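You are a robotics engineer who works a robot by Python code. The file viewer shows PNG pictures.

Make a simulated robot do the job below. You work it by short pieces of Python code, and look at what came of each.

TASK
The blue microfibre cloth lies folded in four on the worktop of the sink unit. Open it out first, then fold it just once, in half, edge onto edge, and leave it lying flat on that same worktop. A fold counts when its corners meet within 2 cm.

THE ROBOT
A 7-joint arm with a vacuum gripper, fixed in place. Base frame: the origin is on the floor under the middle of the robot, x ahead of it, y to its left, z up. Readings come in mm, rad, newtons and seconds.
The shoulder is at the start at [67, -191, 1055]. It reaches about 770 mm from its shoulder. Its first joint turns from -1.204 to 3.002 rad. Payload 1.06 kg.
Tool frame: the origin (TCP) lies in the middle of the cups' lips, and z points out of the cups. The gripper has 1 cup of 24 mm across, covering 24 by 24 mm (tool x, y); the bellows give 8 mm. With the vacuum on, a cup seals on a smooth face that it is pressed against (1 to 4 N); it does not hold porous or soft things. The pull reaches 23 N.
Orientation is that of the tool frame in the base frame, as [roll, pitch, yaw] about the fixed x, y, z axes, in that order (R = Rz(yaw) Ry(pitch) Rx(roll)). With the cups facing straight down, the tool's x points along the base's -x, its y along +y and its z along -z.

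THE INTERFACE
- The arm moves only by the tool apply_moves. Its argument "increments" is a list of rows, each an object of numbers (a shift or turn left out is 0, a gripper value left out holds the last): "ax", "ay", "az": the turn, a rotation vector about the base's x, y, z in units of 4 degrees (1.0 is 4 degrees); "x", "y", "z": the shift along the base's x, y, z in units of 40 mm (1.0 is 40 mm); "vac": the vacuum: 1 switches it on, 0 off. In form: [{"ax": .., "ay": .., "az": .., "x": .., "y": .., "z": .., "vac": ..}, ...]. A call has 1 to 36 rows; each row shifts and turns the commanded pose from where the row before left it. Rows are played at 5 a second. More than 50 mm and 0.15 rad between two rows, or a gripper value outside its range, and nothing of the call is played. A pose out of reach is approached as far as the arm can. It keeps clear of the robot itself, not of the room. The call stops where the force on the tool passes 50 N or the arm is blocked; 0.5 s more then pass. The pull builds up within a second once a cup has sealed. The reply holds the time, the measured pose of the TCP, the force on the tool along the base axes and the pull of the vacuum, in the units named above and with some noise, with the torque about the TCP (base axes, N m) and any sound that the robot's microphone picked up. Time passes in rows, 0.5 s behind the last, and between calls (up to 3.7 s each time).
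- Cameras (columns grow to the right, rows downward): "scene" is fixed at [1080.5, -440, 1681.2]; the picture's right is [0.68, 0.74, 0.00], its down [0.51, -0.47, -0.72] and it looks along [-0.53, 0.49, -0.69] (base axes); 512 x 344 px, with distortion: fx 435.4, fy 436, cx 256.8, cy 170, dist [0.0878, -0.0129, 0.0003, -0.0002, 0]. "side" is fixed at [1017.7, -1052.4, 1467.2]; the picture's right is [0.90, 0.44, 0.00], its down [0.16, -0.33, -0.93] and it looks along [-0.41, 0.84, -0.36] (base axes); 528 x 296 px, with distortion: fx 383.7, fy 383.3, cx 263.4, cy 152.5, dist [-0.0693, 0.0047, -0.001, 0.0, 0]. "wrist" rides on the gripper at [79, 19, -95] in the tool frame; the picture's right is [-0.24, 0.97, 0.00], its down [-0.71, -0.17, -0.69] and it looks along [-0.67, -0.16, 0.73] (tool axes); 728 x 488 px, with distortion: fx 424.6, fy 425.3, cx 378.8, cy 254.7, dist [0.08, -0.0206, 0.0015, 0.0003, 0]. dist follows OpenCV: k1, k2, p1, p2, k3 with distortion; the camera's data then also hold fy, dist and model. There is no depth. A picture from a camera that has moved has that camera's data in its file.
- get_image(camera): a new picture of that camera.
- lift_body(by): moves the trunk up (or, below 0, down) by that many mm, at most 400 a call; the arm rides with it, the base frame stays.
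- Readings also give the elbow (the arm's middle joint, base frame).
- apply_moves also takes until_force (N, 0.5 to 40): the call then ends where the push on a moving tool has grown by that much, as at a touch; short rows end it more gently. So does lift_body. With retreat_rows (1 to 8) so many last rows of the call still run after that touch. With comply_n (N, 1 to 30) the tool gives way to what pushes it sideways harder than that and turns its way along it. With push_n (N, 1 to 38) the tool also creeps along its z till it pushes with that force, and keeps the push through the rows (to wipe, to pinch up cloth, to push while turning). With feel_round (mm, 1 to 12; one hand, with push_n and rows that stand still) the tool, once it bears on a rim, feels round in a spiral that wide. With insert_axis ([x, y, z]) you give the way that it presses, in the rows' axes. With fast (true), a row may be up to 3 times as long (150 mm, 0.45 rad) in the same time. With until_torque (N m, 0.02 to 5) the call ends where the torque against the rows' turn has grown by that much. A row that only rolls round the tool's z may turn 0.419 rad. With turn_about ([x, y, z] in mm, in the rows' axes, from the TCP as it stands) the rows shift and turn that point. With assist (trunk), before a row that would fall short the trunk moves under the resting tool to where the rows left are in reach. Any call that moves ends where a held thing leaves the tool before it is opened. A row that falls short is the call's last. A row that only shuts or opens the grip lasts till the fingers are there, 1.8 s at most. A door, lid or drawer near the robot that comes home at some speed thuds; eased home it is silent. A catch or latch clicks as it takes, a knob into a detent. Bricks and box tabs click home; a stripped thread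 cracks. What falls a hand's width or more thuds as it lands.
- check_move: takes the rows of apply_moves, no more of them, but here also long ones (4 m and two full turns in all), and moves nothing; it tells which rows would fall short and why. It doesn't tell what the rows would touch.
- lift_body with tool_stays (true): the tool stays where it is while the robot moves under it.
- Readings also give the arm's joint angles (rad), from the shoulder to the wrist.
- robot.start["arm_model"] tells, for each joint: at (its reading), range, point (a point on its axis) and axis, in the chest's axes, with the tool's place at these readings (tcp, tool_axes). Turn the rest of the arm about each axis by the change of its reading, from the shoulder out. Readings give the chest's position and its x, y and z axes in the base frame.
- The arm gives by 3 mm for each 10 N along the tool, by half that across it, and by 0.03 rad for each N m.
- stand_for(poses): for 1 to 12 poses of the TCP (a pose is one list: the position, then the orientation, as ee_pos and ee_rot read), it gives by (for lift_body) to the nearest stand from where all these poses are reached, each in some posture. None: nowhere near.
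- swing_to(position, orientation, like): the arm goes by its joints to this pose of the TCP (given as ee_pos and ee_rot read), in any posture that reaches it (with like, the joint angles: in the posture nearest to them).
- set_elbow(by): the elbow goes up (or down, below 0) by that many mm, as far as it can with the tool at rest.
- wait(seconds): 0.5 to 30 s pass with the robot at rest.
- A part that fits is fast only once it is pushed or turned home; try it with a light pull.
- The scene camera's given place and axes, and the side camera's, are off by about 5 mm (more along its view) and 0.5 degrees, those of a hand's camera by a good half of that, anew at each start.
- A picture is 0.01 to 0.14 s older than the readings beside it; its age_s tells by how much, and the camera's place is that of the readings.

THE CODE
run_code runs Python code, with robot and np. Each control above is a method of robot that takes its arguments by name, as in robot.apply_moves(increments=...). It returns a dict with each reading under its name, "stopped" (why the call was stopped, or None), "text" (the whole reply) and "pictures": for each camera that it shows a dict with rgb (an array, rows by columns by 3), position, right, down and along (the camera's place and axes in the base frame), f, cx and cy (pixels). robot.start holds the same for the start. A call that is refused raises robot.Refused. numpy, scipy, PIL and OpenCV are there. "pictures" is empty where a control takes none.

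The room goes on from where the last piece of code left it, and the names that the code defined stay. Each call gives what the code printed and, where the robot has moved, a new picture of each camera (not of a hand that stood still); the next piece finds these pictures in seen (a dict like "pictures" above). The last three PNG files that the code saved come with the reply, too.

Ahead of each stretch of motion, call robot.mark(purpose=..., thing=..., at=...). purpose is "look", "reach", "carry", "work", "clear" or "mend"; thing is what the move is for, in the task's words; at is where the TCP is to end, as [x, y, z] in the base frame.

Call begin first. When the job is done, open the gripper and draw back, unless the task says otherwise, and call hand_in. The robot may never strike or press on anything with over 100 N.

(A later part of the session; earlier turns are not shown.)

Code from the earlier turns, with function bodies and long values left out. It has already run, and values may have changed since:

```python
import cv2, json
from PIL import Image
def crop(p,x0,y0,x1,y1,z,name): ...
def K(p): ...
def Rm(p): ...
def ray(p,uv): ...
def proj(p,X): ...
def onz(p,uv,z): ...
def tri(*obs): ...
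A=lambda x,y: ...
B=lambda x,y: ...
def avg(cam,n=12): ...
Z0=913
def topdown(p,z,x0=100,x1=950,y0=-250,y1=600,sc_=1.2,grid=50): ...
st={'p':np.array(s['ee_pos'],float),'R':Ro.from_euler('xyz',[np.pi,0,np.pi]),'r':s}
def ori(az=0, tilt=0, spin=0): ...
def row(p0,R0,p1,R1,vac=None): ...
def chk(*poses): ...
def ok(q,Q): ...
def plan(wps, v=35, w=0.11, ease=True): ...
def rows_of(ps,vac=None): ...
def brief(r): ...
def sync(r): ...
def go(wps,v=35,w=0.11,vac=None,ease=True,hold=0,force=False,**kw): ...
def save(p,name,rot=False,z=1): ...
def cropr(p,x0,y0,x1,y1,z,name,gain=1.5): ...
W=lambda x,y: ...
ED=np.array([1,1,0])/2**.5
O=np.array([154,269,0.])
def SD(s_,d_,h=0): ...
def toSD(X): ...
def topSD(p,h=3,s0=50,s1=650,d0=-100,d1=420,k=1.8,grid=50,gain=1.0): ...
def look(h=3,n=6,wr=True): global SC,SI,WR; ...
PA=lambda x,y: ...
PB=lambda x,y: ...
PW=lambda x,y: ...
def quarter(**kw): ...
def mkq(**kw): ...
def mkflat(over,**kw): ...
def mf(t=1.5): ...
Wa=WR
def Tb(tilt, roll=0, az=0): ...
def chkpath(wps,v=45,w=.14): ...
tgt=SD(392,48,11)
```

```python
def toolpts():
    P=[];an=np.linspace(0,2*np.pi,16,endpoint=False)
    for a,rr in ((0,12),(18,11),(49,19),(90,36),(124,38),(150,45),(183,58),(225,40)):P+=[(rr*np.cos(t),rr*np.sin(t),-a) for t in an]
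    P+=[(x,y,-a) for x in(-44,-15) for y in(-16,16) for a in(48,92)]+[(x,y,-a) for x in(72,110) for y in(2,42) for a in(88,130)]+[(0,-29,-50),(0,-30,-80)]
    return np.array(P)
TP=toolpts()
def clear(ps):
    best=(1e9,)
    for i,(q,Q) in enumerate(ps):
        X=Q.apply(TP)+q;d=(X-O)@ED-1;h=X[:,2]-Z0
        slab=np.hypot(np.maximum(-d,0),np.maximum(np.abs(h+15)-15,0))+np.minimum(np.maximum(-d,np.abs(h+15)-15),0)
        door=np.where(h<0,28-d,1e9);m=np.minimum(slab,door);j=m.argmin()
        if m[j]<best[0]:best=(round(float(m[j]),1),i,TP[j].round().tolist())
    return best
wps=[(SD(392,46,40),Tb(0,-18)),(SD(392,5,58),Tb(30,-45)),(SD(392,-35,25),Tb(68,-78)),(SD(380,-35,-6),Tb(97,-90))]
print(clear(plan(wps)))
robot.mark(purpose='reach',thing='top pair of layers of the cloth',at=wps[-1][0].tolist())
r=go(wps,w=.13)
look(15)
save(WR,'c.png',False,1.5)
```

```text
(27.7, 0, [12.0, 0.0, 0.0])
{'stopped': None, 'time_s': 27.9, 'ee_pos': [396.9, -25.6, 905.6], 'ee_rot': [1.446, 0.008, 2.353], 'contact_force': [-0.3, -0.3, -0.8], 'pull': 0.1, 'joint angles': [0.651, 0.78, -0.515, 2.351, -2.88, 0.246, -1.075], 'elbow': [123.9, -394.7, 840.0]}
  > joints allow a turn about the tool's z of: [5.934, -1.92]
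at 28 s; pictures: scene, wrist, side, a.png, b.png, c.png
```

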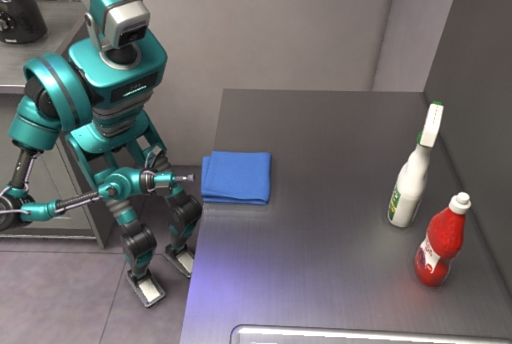

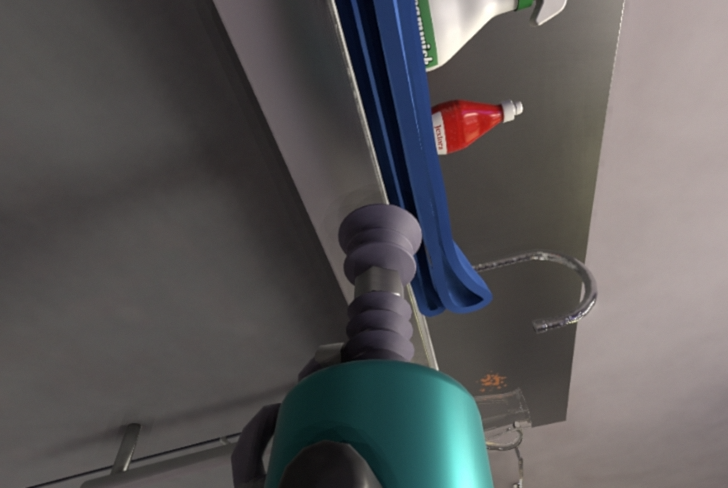

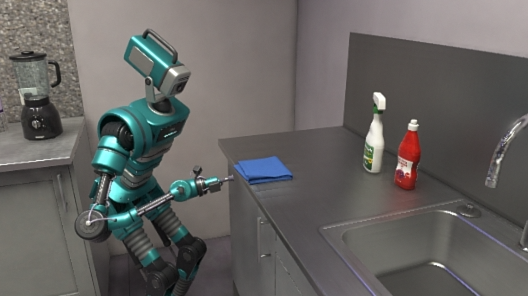

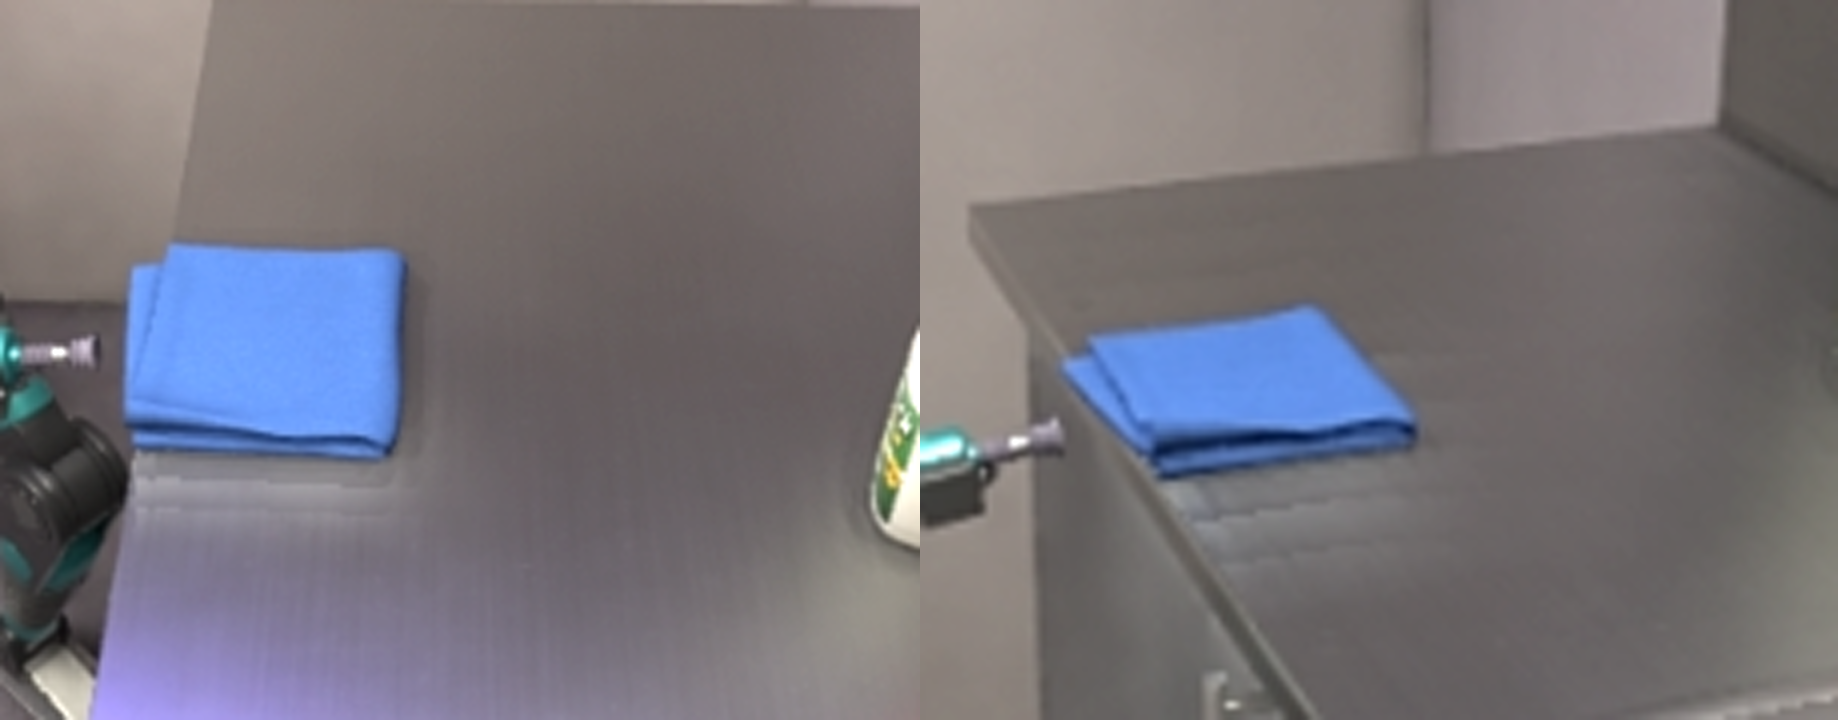

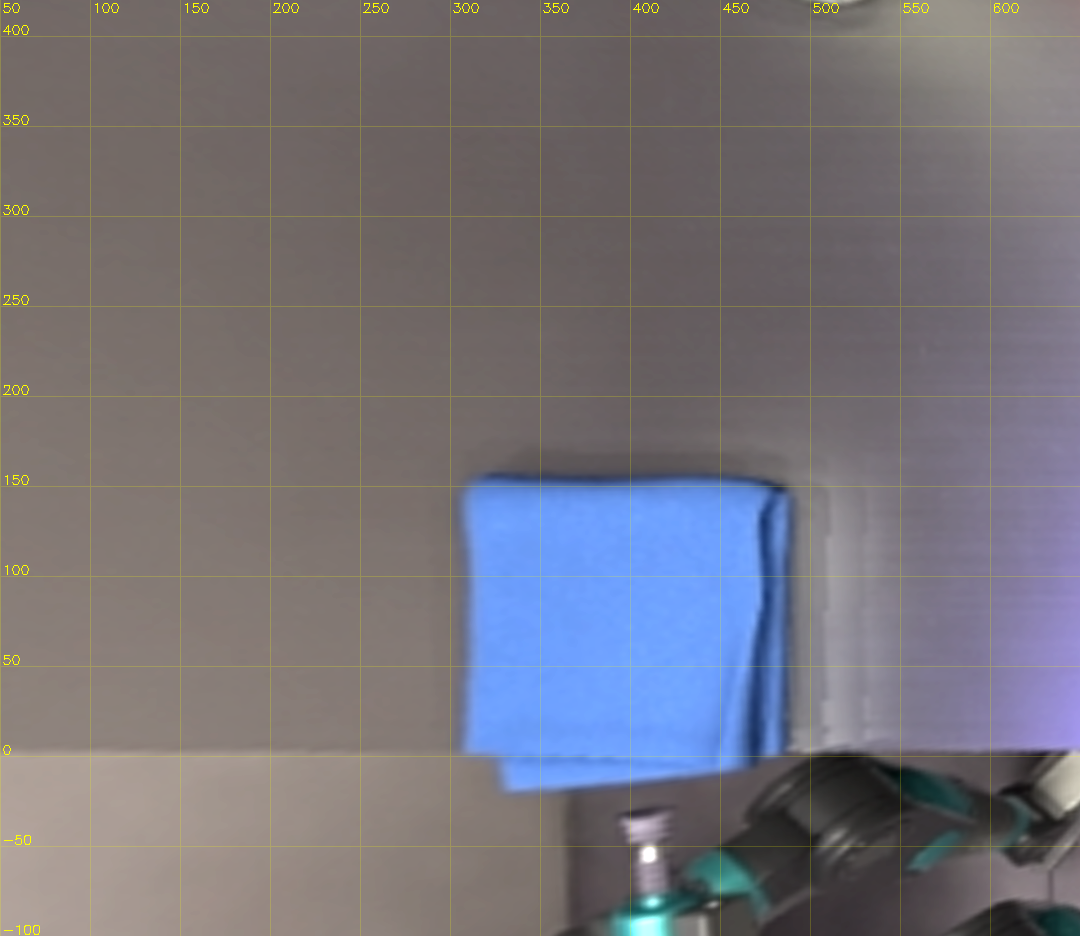

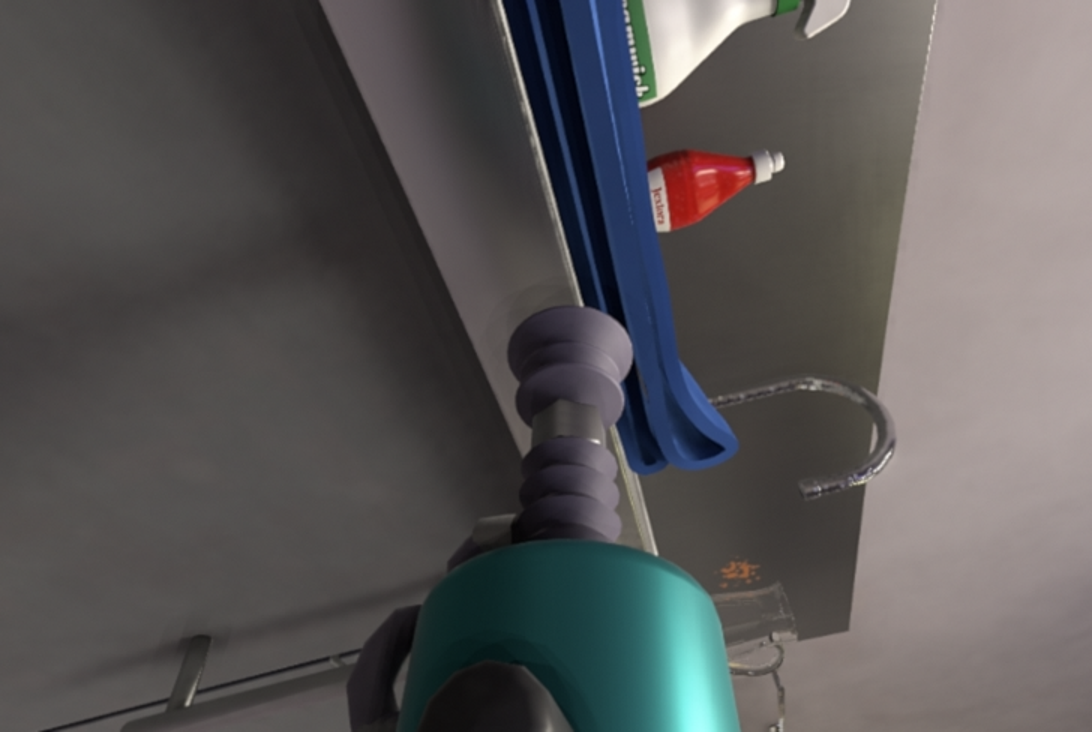

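```python
def upright(p,z=1.5,gain=1.6,box=None):
    k=int(np.argmax([-p['down'][2],p['right'][2],p['down'][2],-p['right'][2]]))
    im=p['rgb']
    if box: im=im[box[1]:box[3],box[0]:box[2]]
    im=np.rot90(np.clip(im*float(gain),0,255).astype('u1'),k)
    return cv2.resize(np.ascontiguousarray(im),None,fx=z,fy=z,interpolation=cv2.INTER_CUBIC)
p=dict(WR);im=np.clip(p['rgb']*1.8,0,255).astype('u1');z=4
big=cv2.resize(im,None,fx=z,fy=z,interpolation=cv2.INTER_CUBIC)
def dots(P,col):
    for u in proj(p,P): cv2.circle(big,tuple(((u+.5)*z).astype(int).tolist()),2,col,-1)
ss=np.arange(320,480,10)
dots([SD(a,1,0) for a in ss],(255,0,0));dots([SD(a,1,-30) for a in ss],(255,0,0));dots([SD(a,1,10) for a in ss],(255,255,0));dots([SD(a,-20+(a-325)*14/140,12) for a in ss],(0,255,0));dots([st['r']['ee_pos']],(255,0,255))
Image.fromarray(np.rot90(big[0:340*z,270*z:520*z],1)).save('a.png')
print(toSD(WR['position']),toSD(st['r']['ee_pos']))
```

```text
[ 303.1 -132.1    0. ] [380.1 -36.6  -7.4]
at 28 s; pictures: a.png
```

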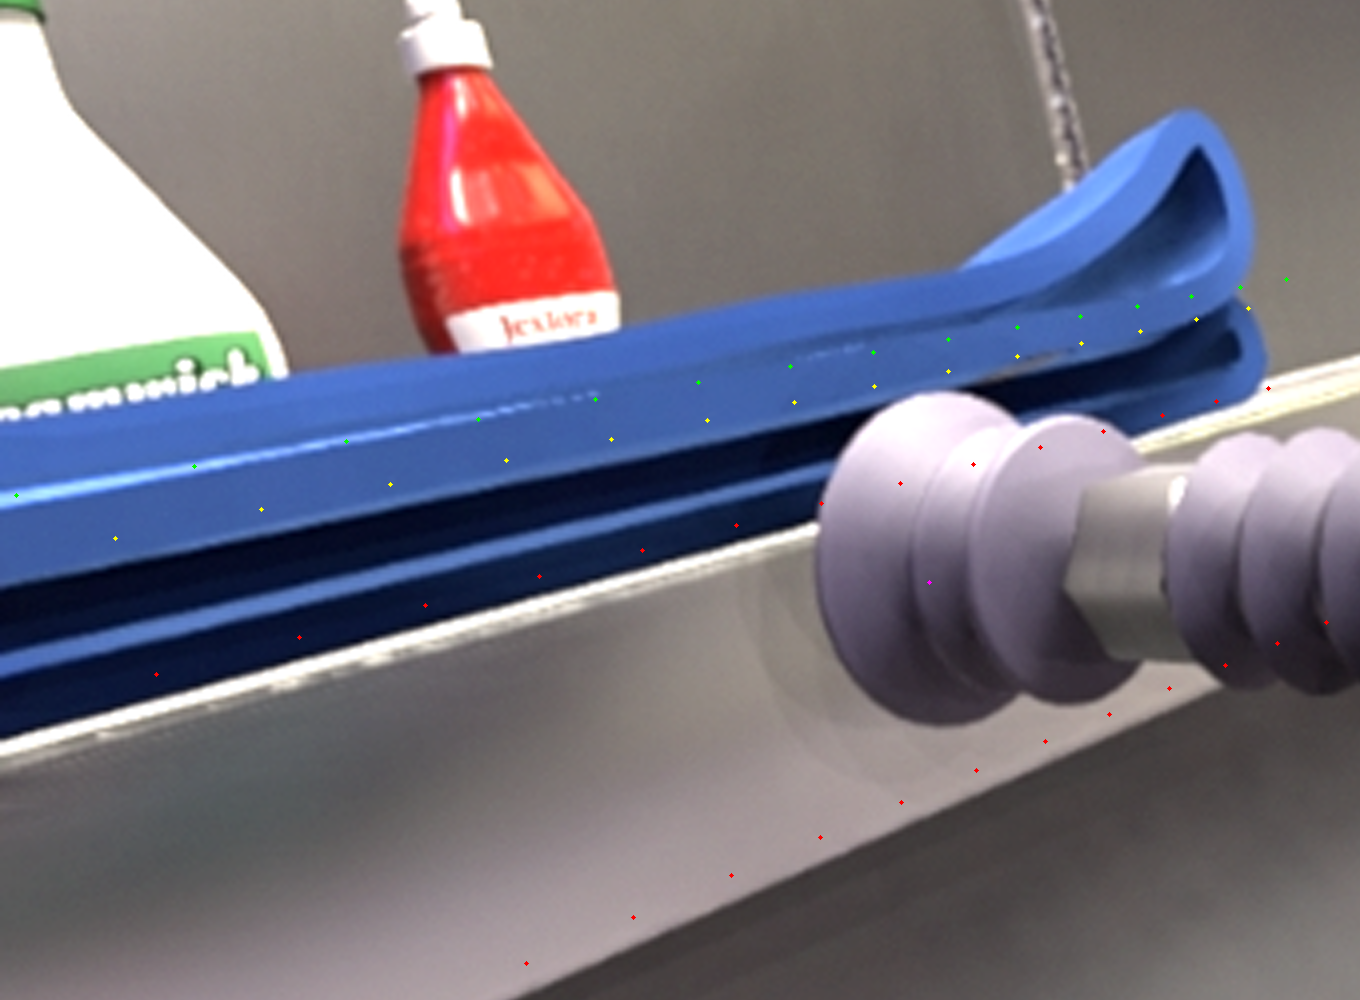

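```python
Z0=910
def side_view(name='c.png',box=None,z=1.5): Image.fromarray(upright(WR,z,1.5,box)).save(name)
wps=[(SD(378,-24,-8),Tb(92,-90)),(SD(378,-2,-8),Tb(90,-90)),(SD(378,-1.5,4),Tb(88,-90)),(SD(378,1,16),Tb(84,-90)),(SD(378,4,23),Tb(84,-90))]
print(clear(plan(wps,v=8)))
robot.mark(purpose='work',thing='open the cloth: lift its top pair of layers',at=wps[-1][0].tolist())
r=go(wps,v=8);print(toSD(r['ee_pos']))
look(15);side_view(box=(200,0,660,400),z=2.5)
```

```text
(1.9, 7, [-0.0, -12.0, 0.0])
{'stopped': None, 'time_s': 30.2, 'ee_pos': [424.4, 3.6, 931.4], 'ee_rot': [1.672, 0.0, 2.355], 'contact_force': [-0.5, -0.7, 0.2], 'pull': 0.0, 'joint angles': [0.853, 0.583, -0.496, 2.307, -2.529, 0.714, -1.386], 'elbow': [173.6, -345.6, 821.3]}
  > joints allow a turn about the tool's z of: [5.411, -2.269]
[378.9   3.5  21.4]
at 31 s; pictures: scene, wrist, side, a.png, b.png, c.png
```

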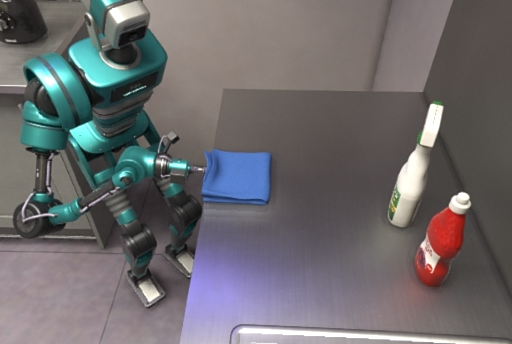

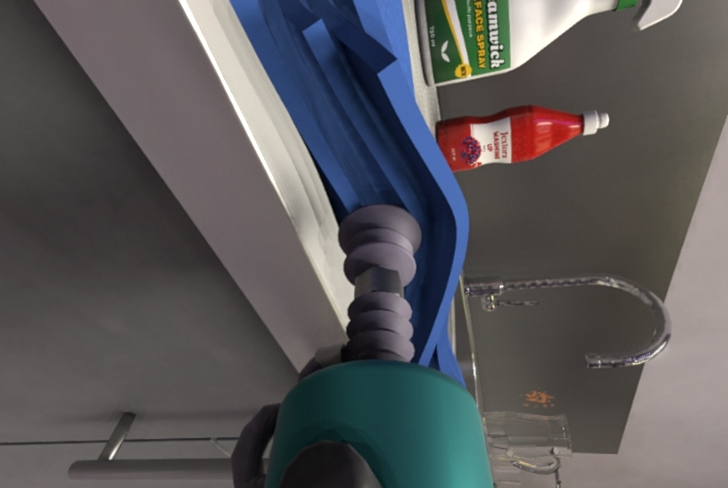

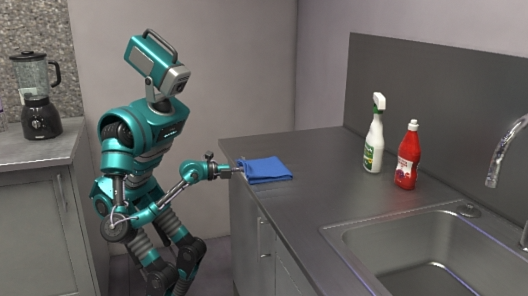

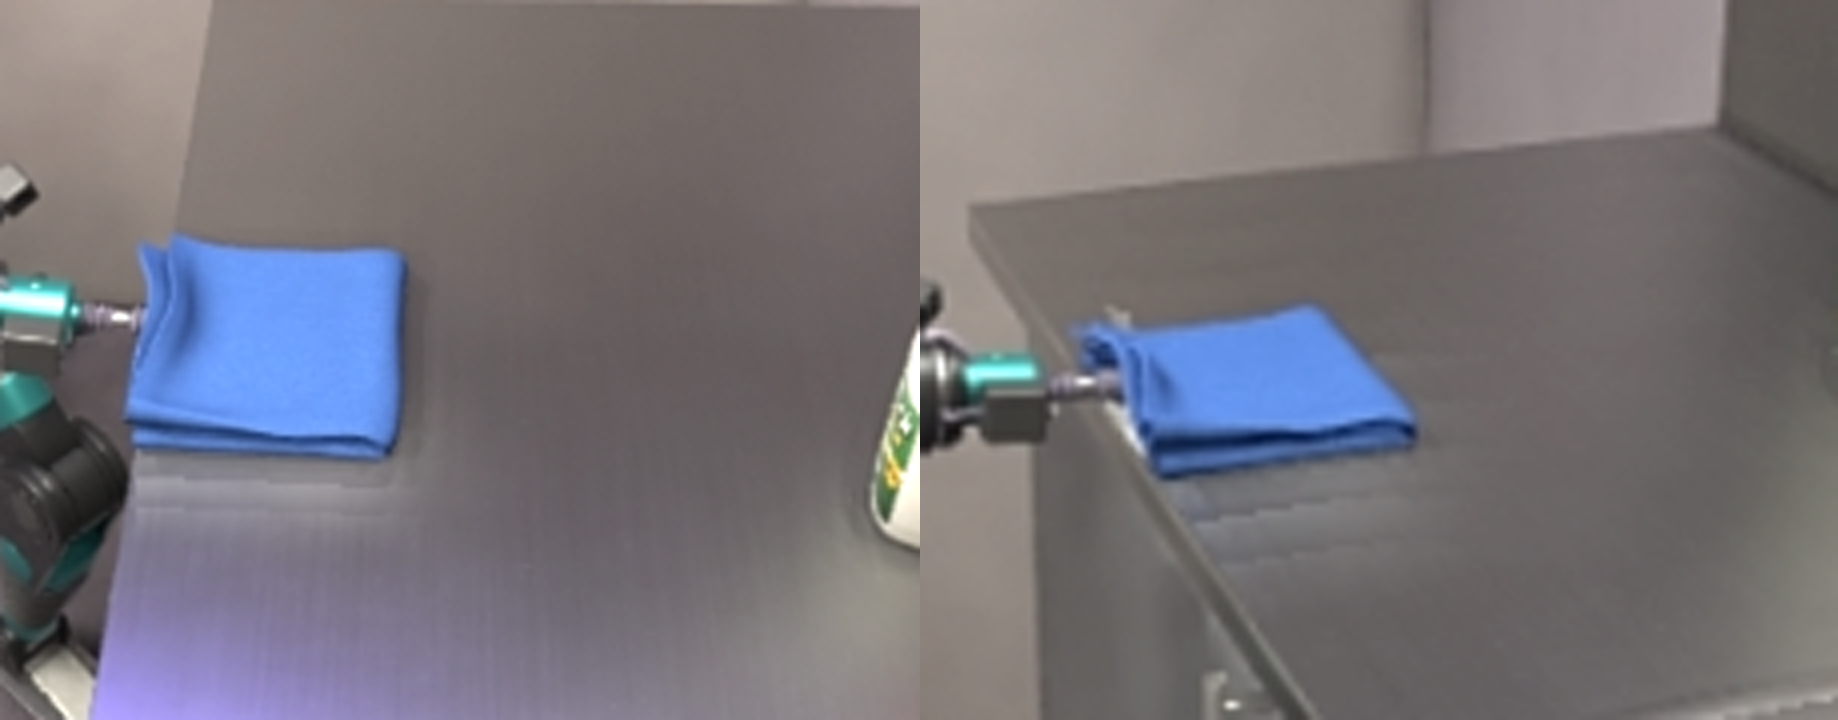

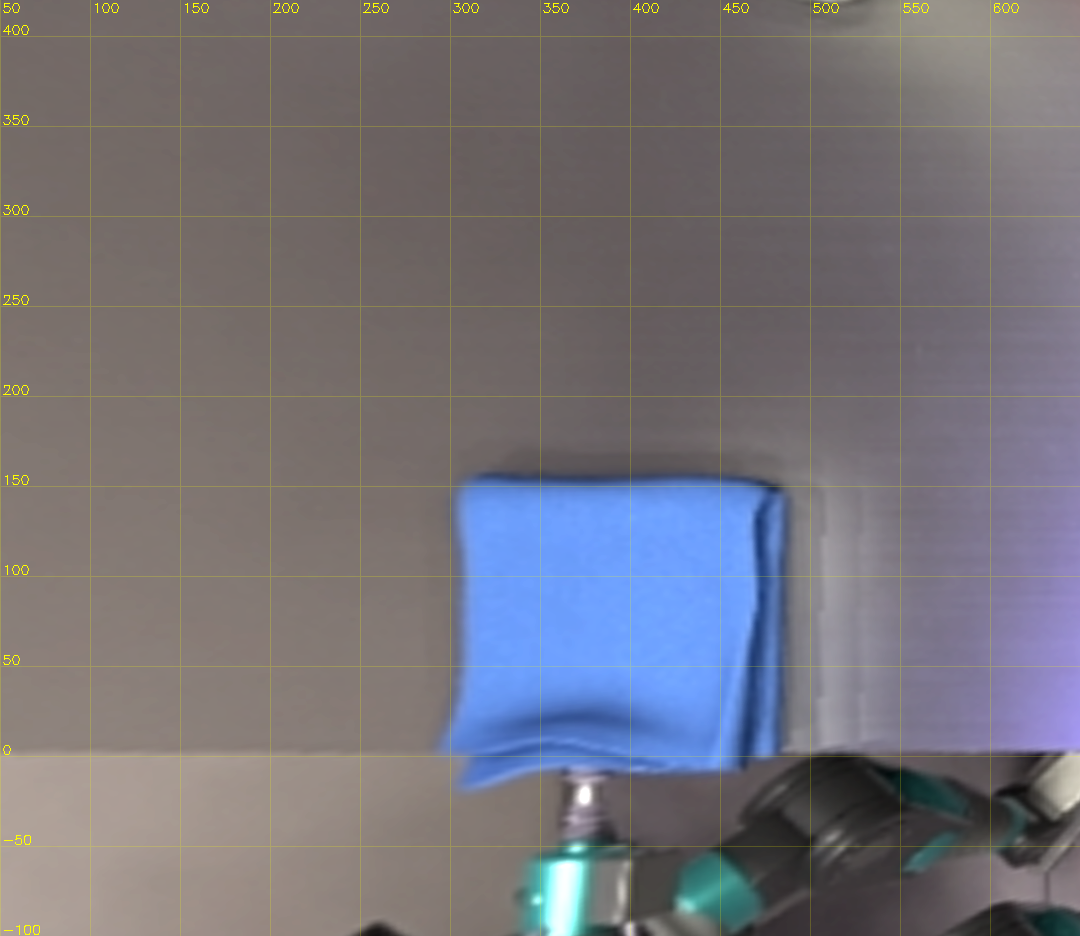

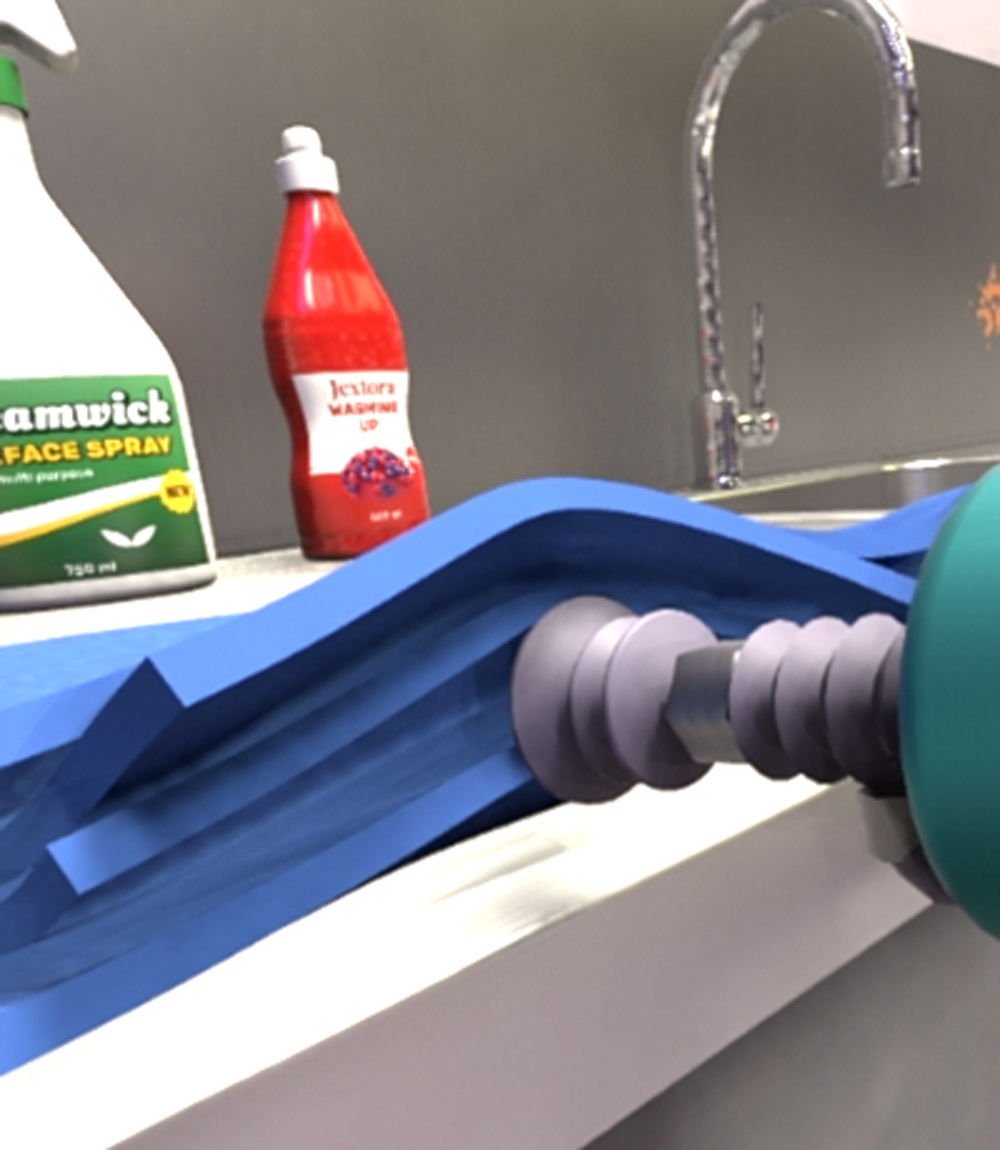

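```python
wps=[(SD(378,0,24.5),Tb(84,-90))]
robot.mark(purpose='mend',thing='let the lower pair of the cloth drop off the cup',at=wps[-1][0].tolist())
r=go(wps,v=2.5,ease=False);print(toSD(r['ee_pos']))
look(15);side_view(box=(200,0,660,400),z=2.5)
```

```text
{'stopped': None, 'time_s': 31.2, 'ee_pos': [421.8, 1.6, 933.4], 'ee_rot': [1.672, 0.002, 2.352], 'contact_force': [0.8, 0.7, -0.1], 'pull': 0.1, 'joint angles': [0.846, 0.592, -0.485, 2.321, -2.525, 0.717, -1.381], 'elbow': [174.4, -349.6, 821.6]}
  > joints allow a turn about the tool's z of: [5.411, -2.269]
[3.784e+02 3.000e-01 2.340e+01]
at 31 s; pictures: scene, wrist, side, a.png, b.png, c.png
```

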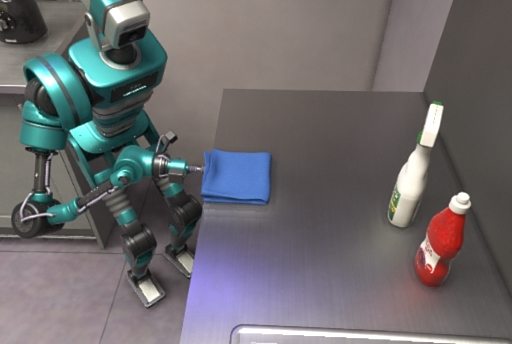

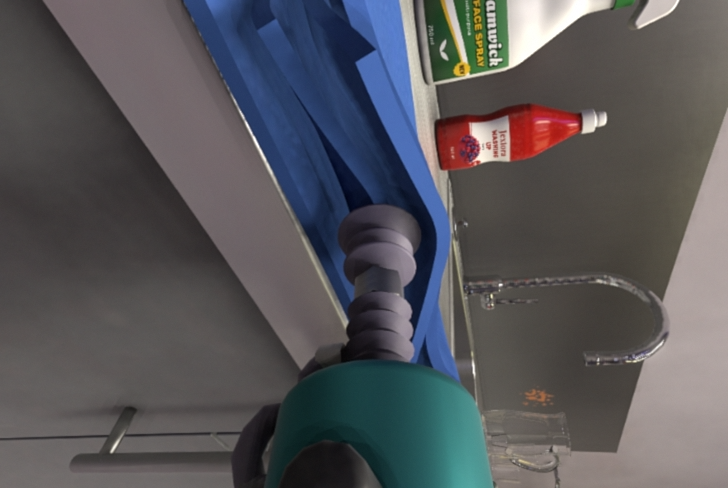

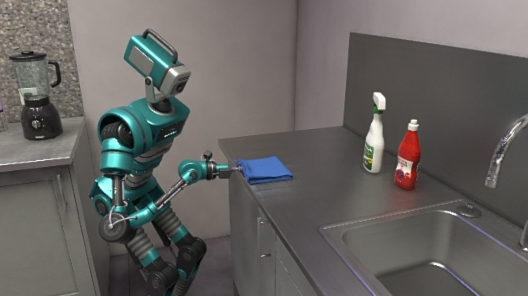

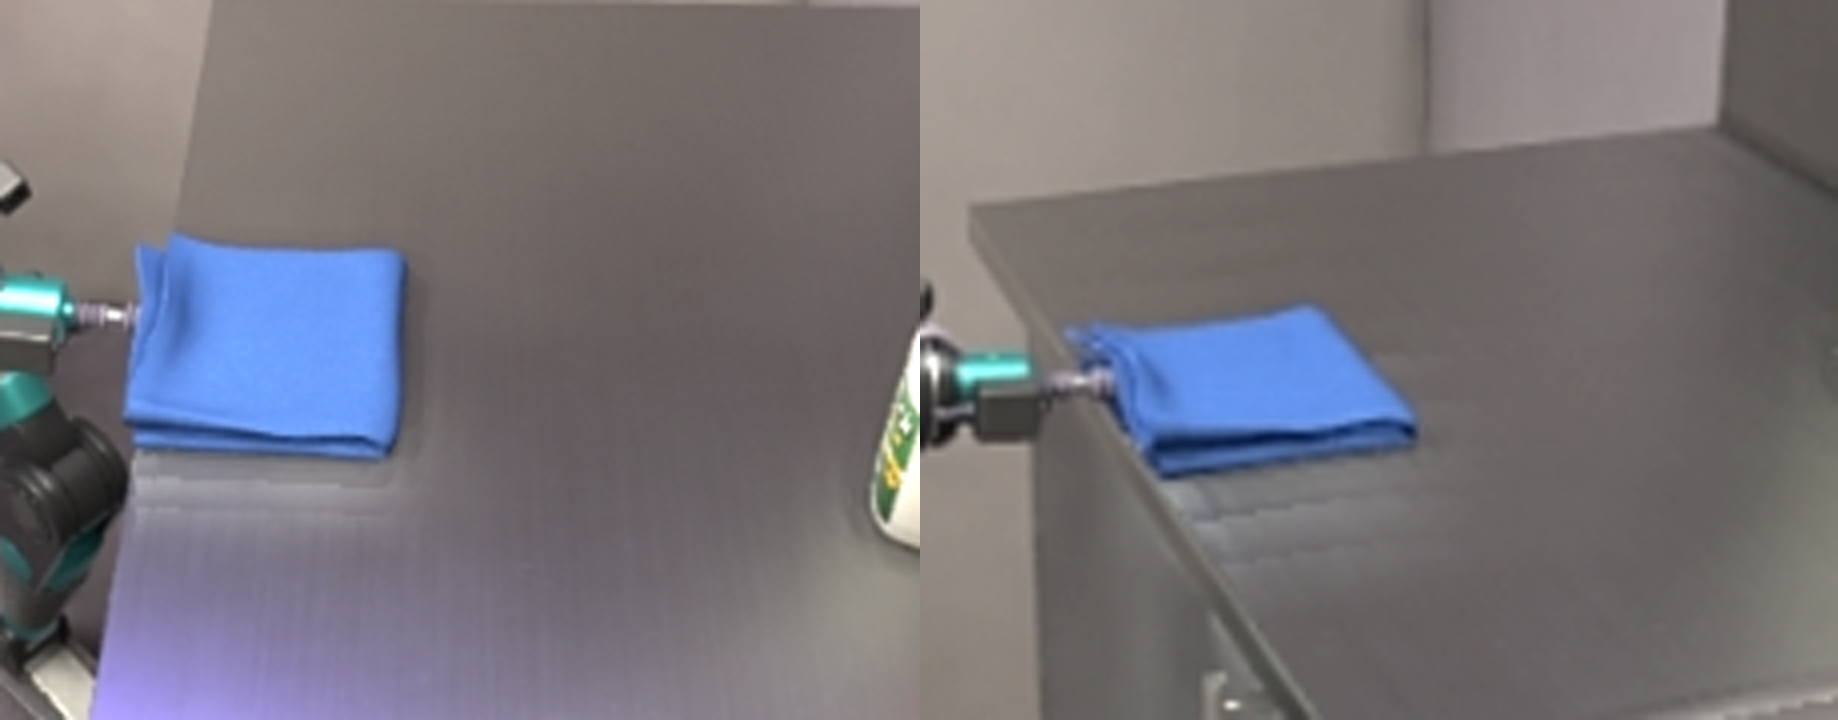

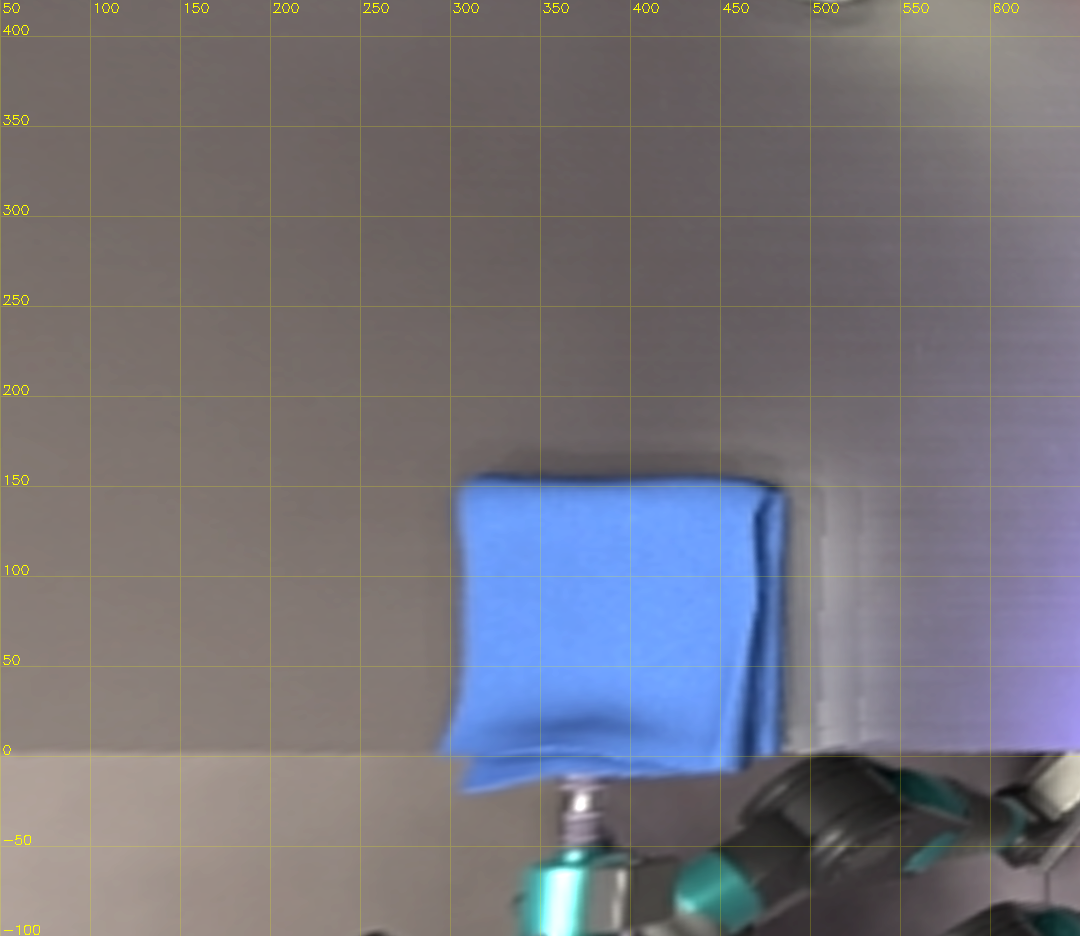

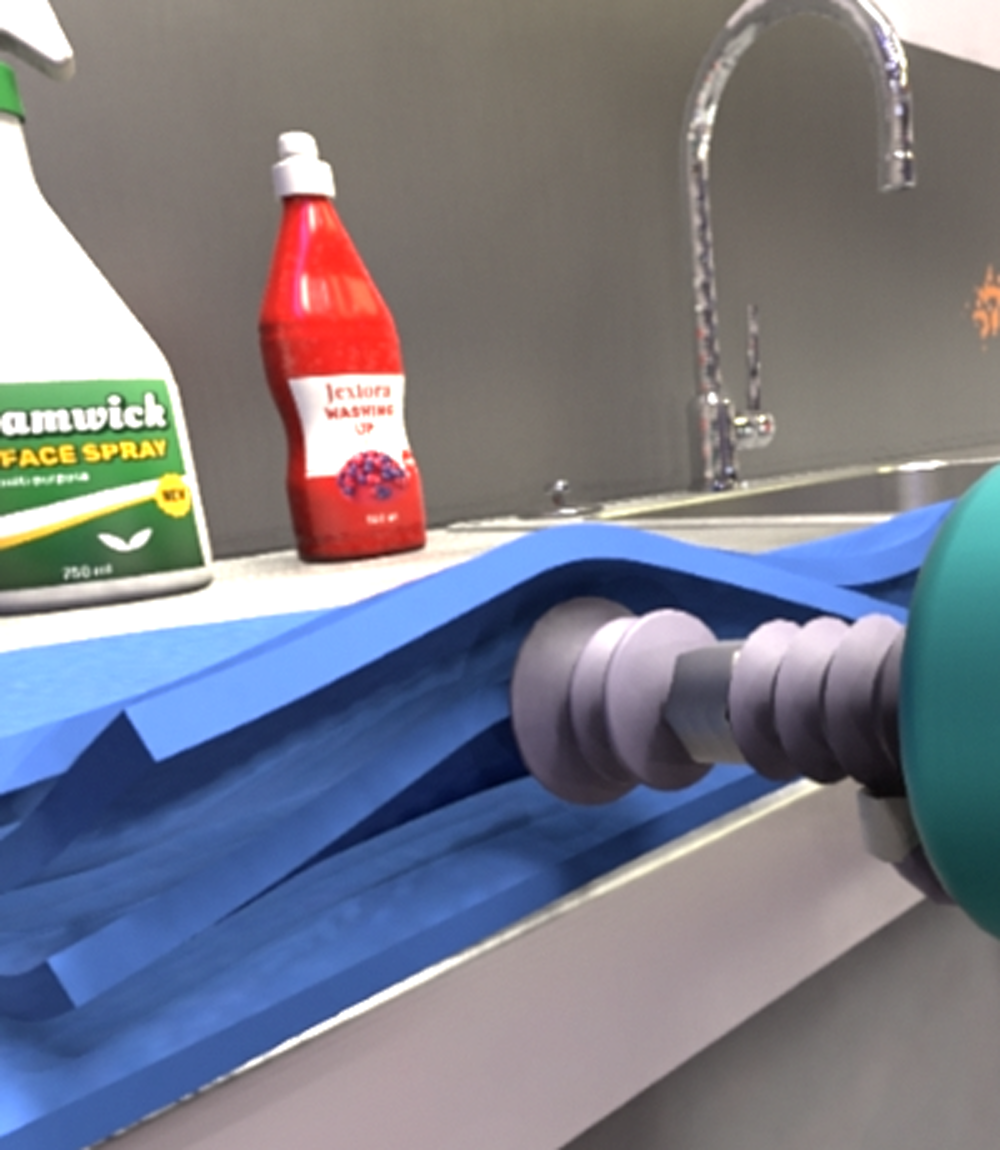

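```python
wps=[(SD(378,-3.3,25),Tb(75,-90))]
robot.mark(purpose='mend',thing='let the lower pair of the cloth drop off the cup',at=wps[-1][0].tolist())
r=go(wps,v=2,w=.06,ease=False);print(toSD(r['ee_pos']))
look(15);side_view(box=(200,0,660,400),z=2.5)
```

```text
{'stopped': None, 'time_s': 32.2, 'ee_pos': [418.7, -2.9, 935.5], 'ee_rot': [1.83, 0.002, 2.355], 'contact_force': [-0.1, -0.1, 0.9], 'pull': 0.0, 'joint angles': [0.944, 0.583, -0.483, 2.349, -2.463, 0.967, -1.346], 'elbow': [199.5, -344.4, 833.6]}
  > joints allow a turn about the tool's z of: [5.411, -2.618]
[379.4  -5.1  25.5]
at 32 s; pictures: scene, wrist, side, a.png, b.png, c.png
```

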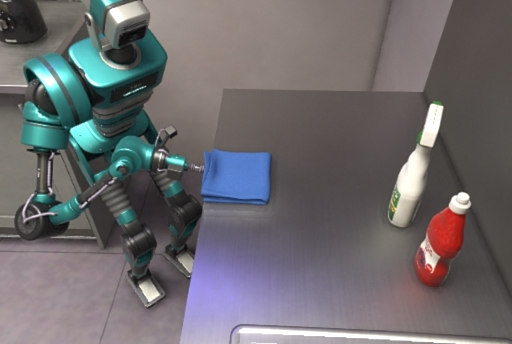

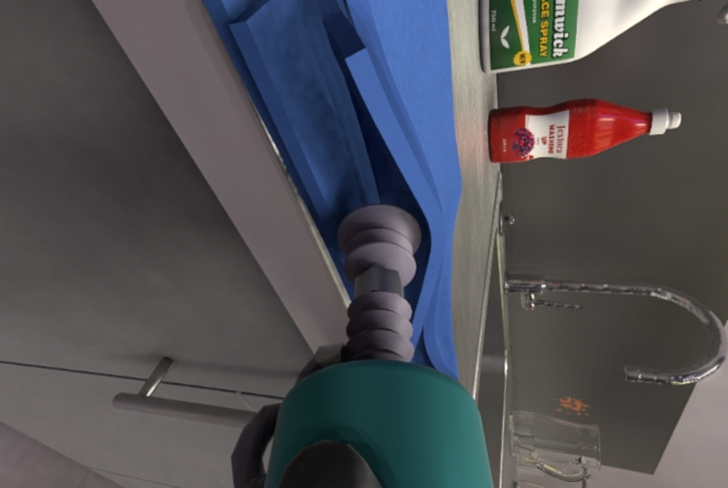

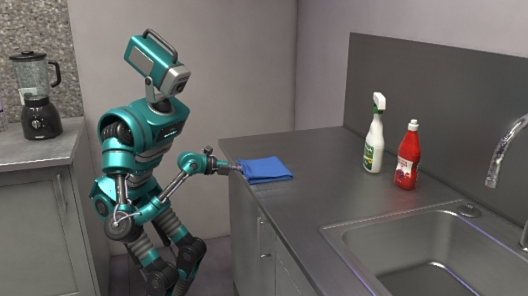

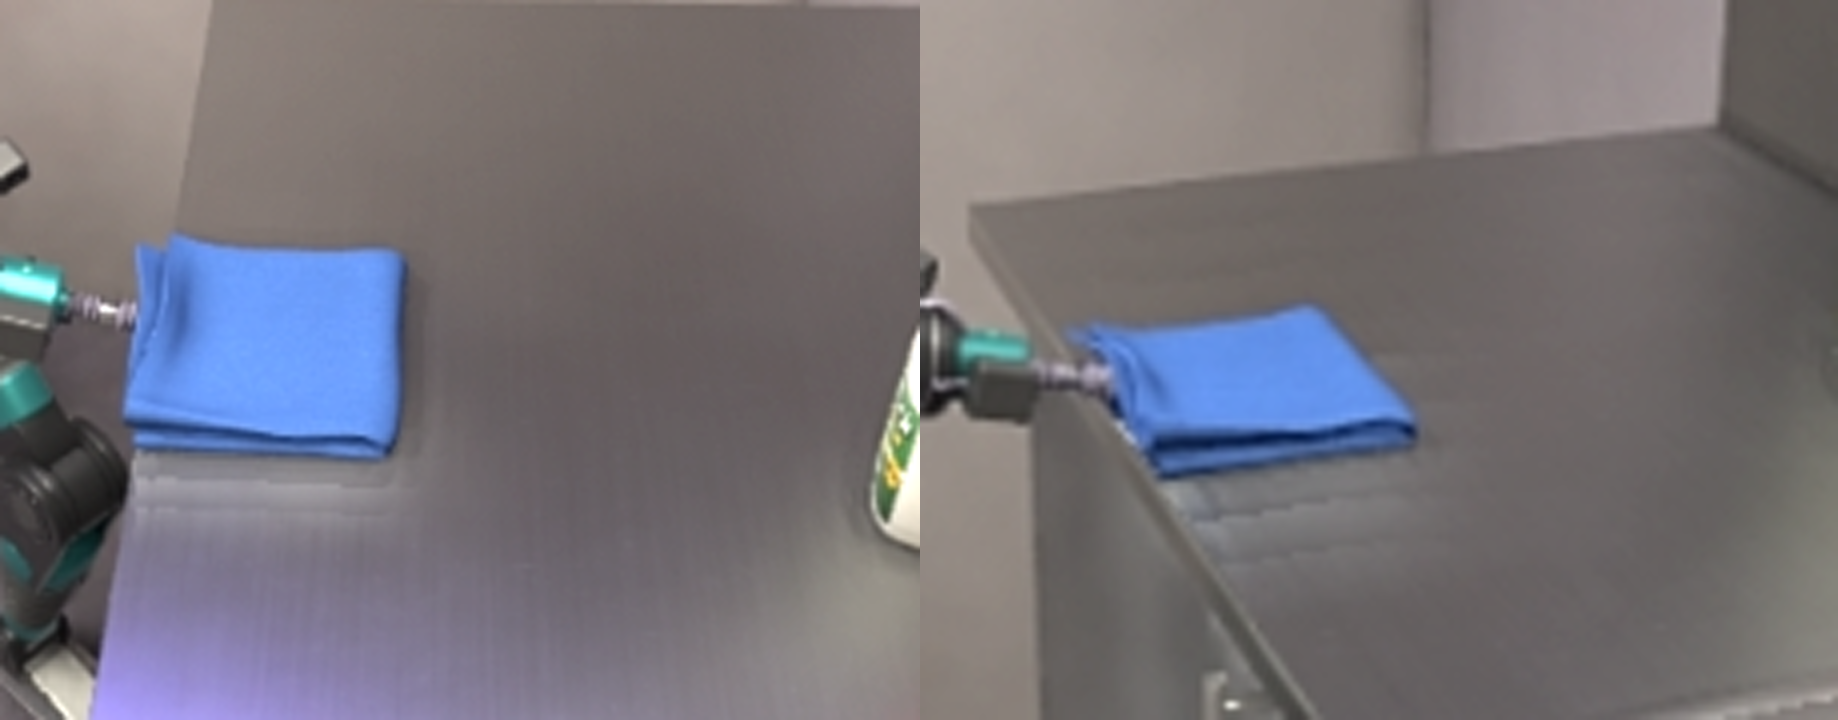

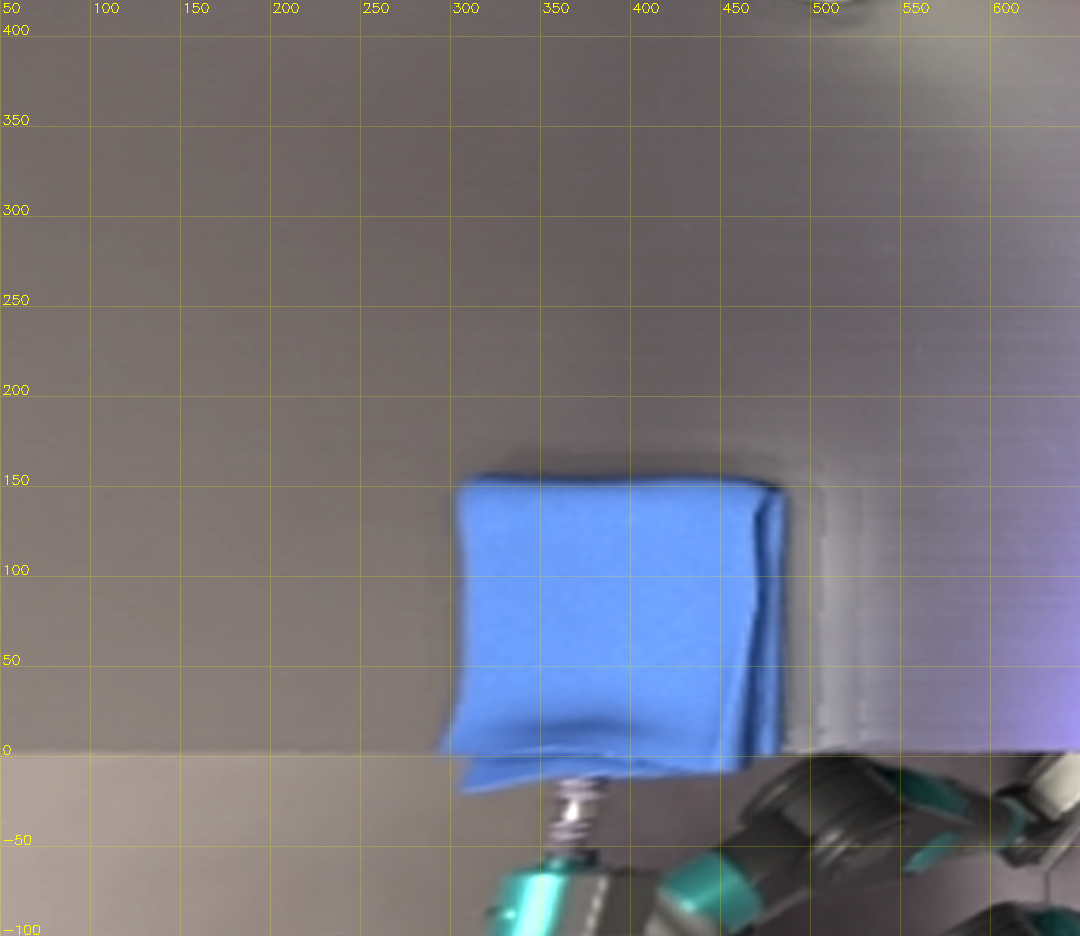

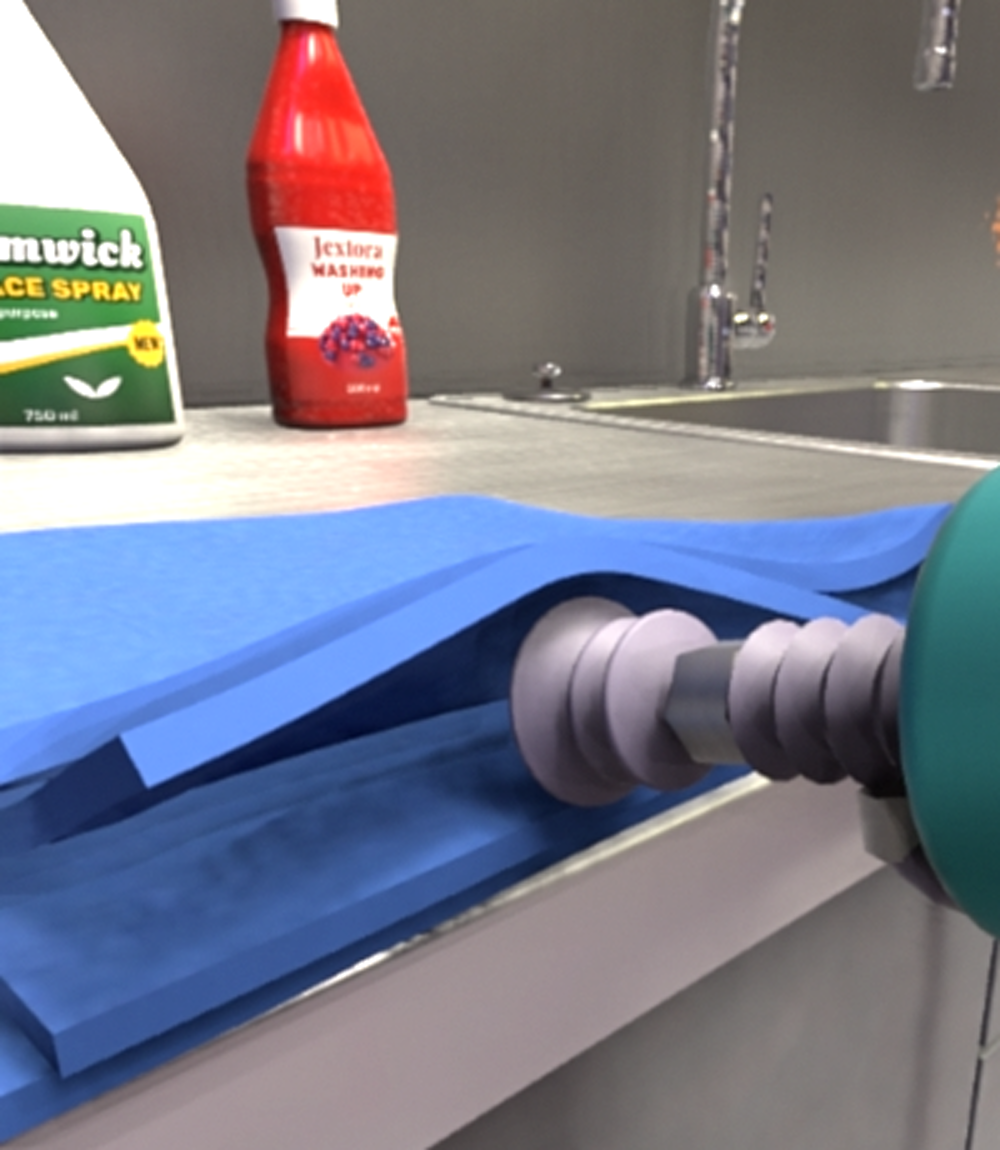

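```python
wps=[(SD(378,6,23.5),Tb(80,-90)),(SD(378,24,23),Tb(86,-90))]
print(clear(plan(wps,v=8)))
robot.mark(purpose='work',thing='open the cloth: push in under its top pair of layers',at=wps[-1][0].tolist())
r=go(wps,v=8,ease=False);print(toSD(r['ee_pos']))
look(15);side_view(box=(200,0,660,400),z=2.5)
```

```text
(11.0, 4, [-0.0, -12.0, 0.0])
{'stopped': None, 'time_s': 33.5, 'ee_pos': [438.0, 18.2, 933.7], 'ee_rot': [1.639, 0.0, 2.353], 'contact_force': [0.1, -1.0, 0.0], 'pull': 0.1, 'joint angles': [0.885, 0.524, -0.527, 2.244, -2.559, 0.681, -1.403], 'elbow': [186.8, -331.8, 816.7]}
  > joints allow a turn about the tool's z of: [5.411, -2.094]
[378.2  23.5  23.7]
at 34 s; pictures: scene, wrist, side, a.png, b.png, c.png
```

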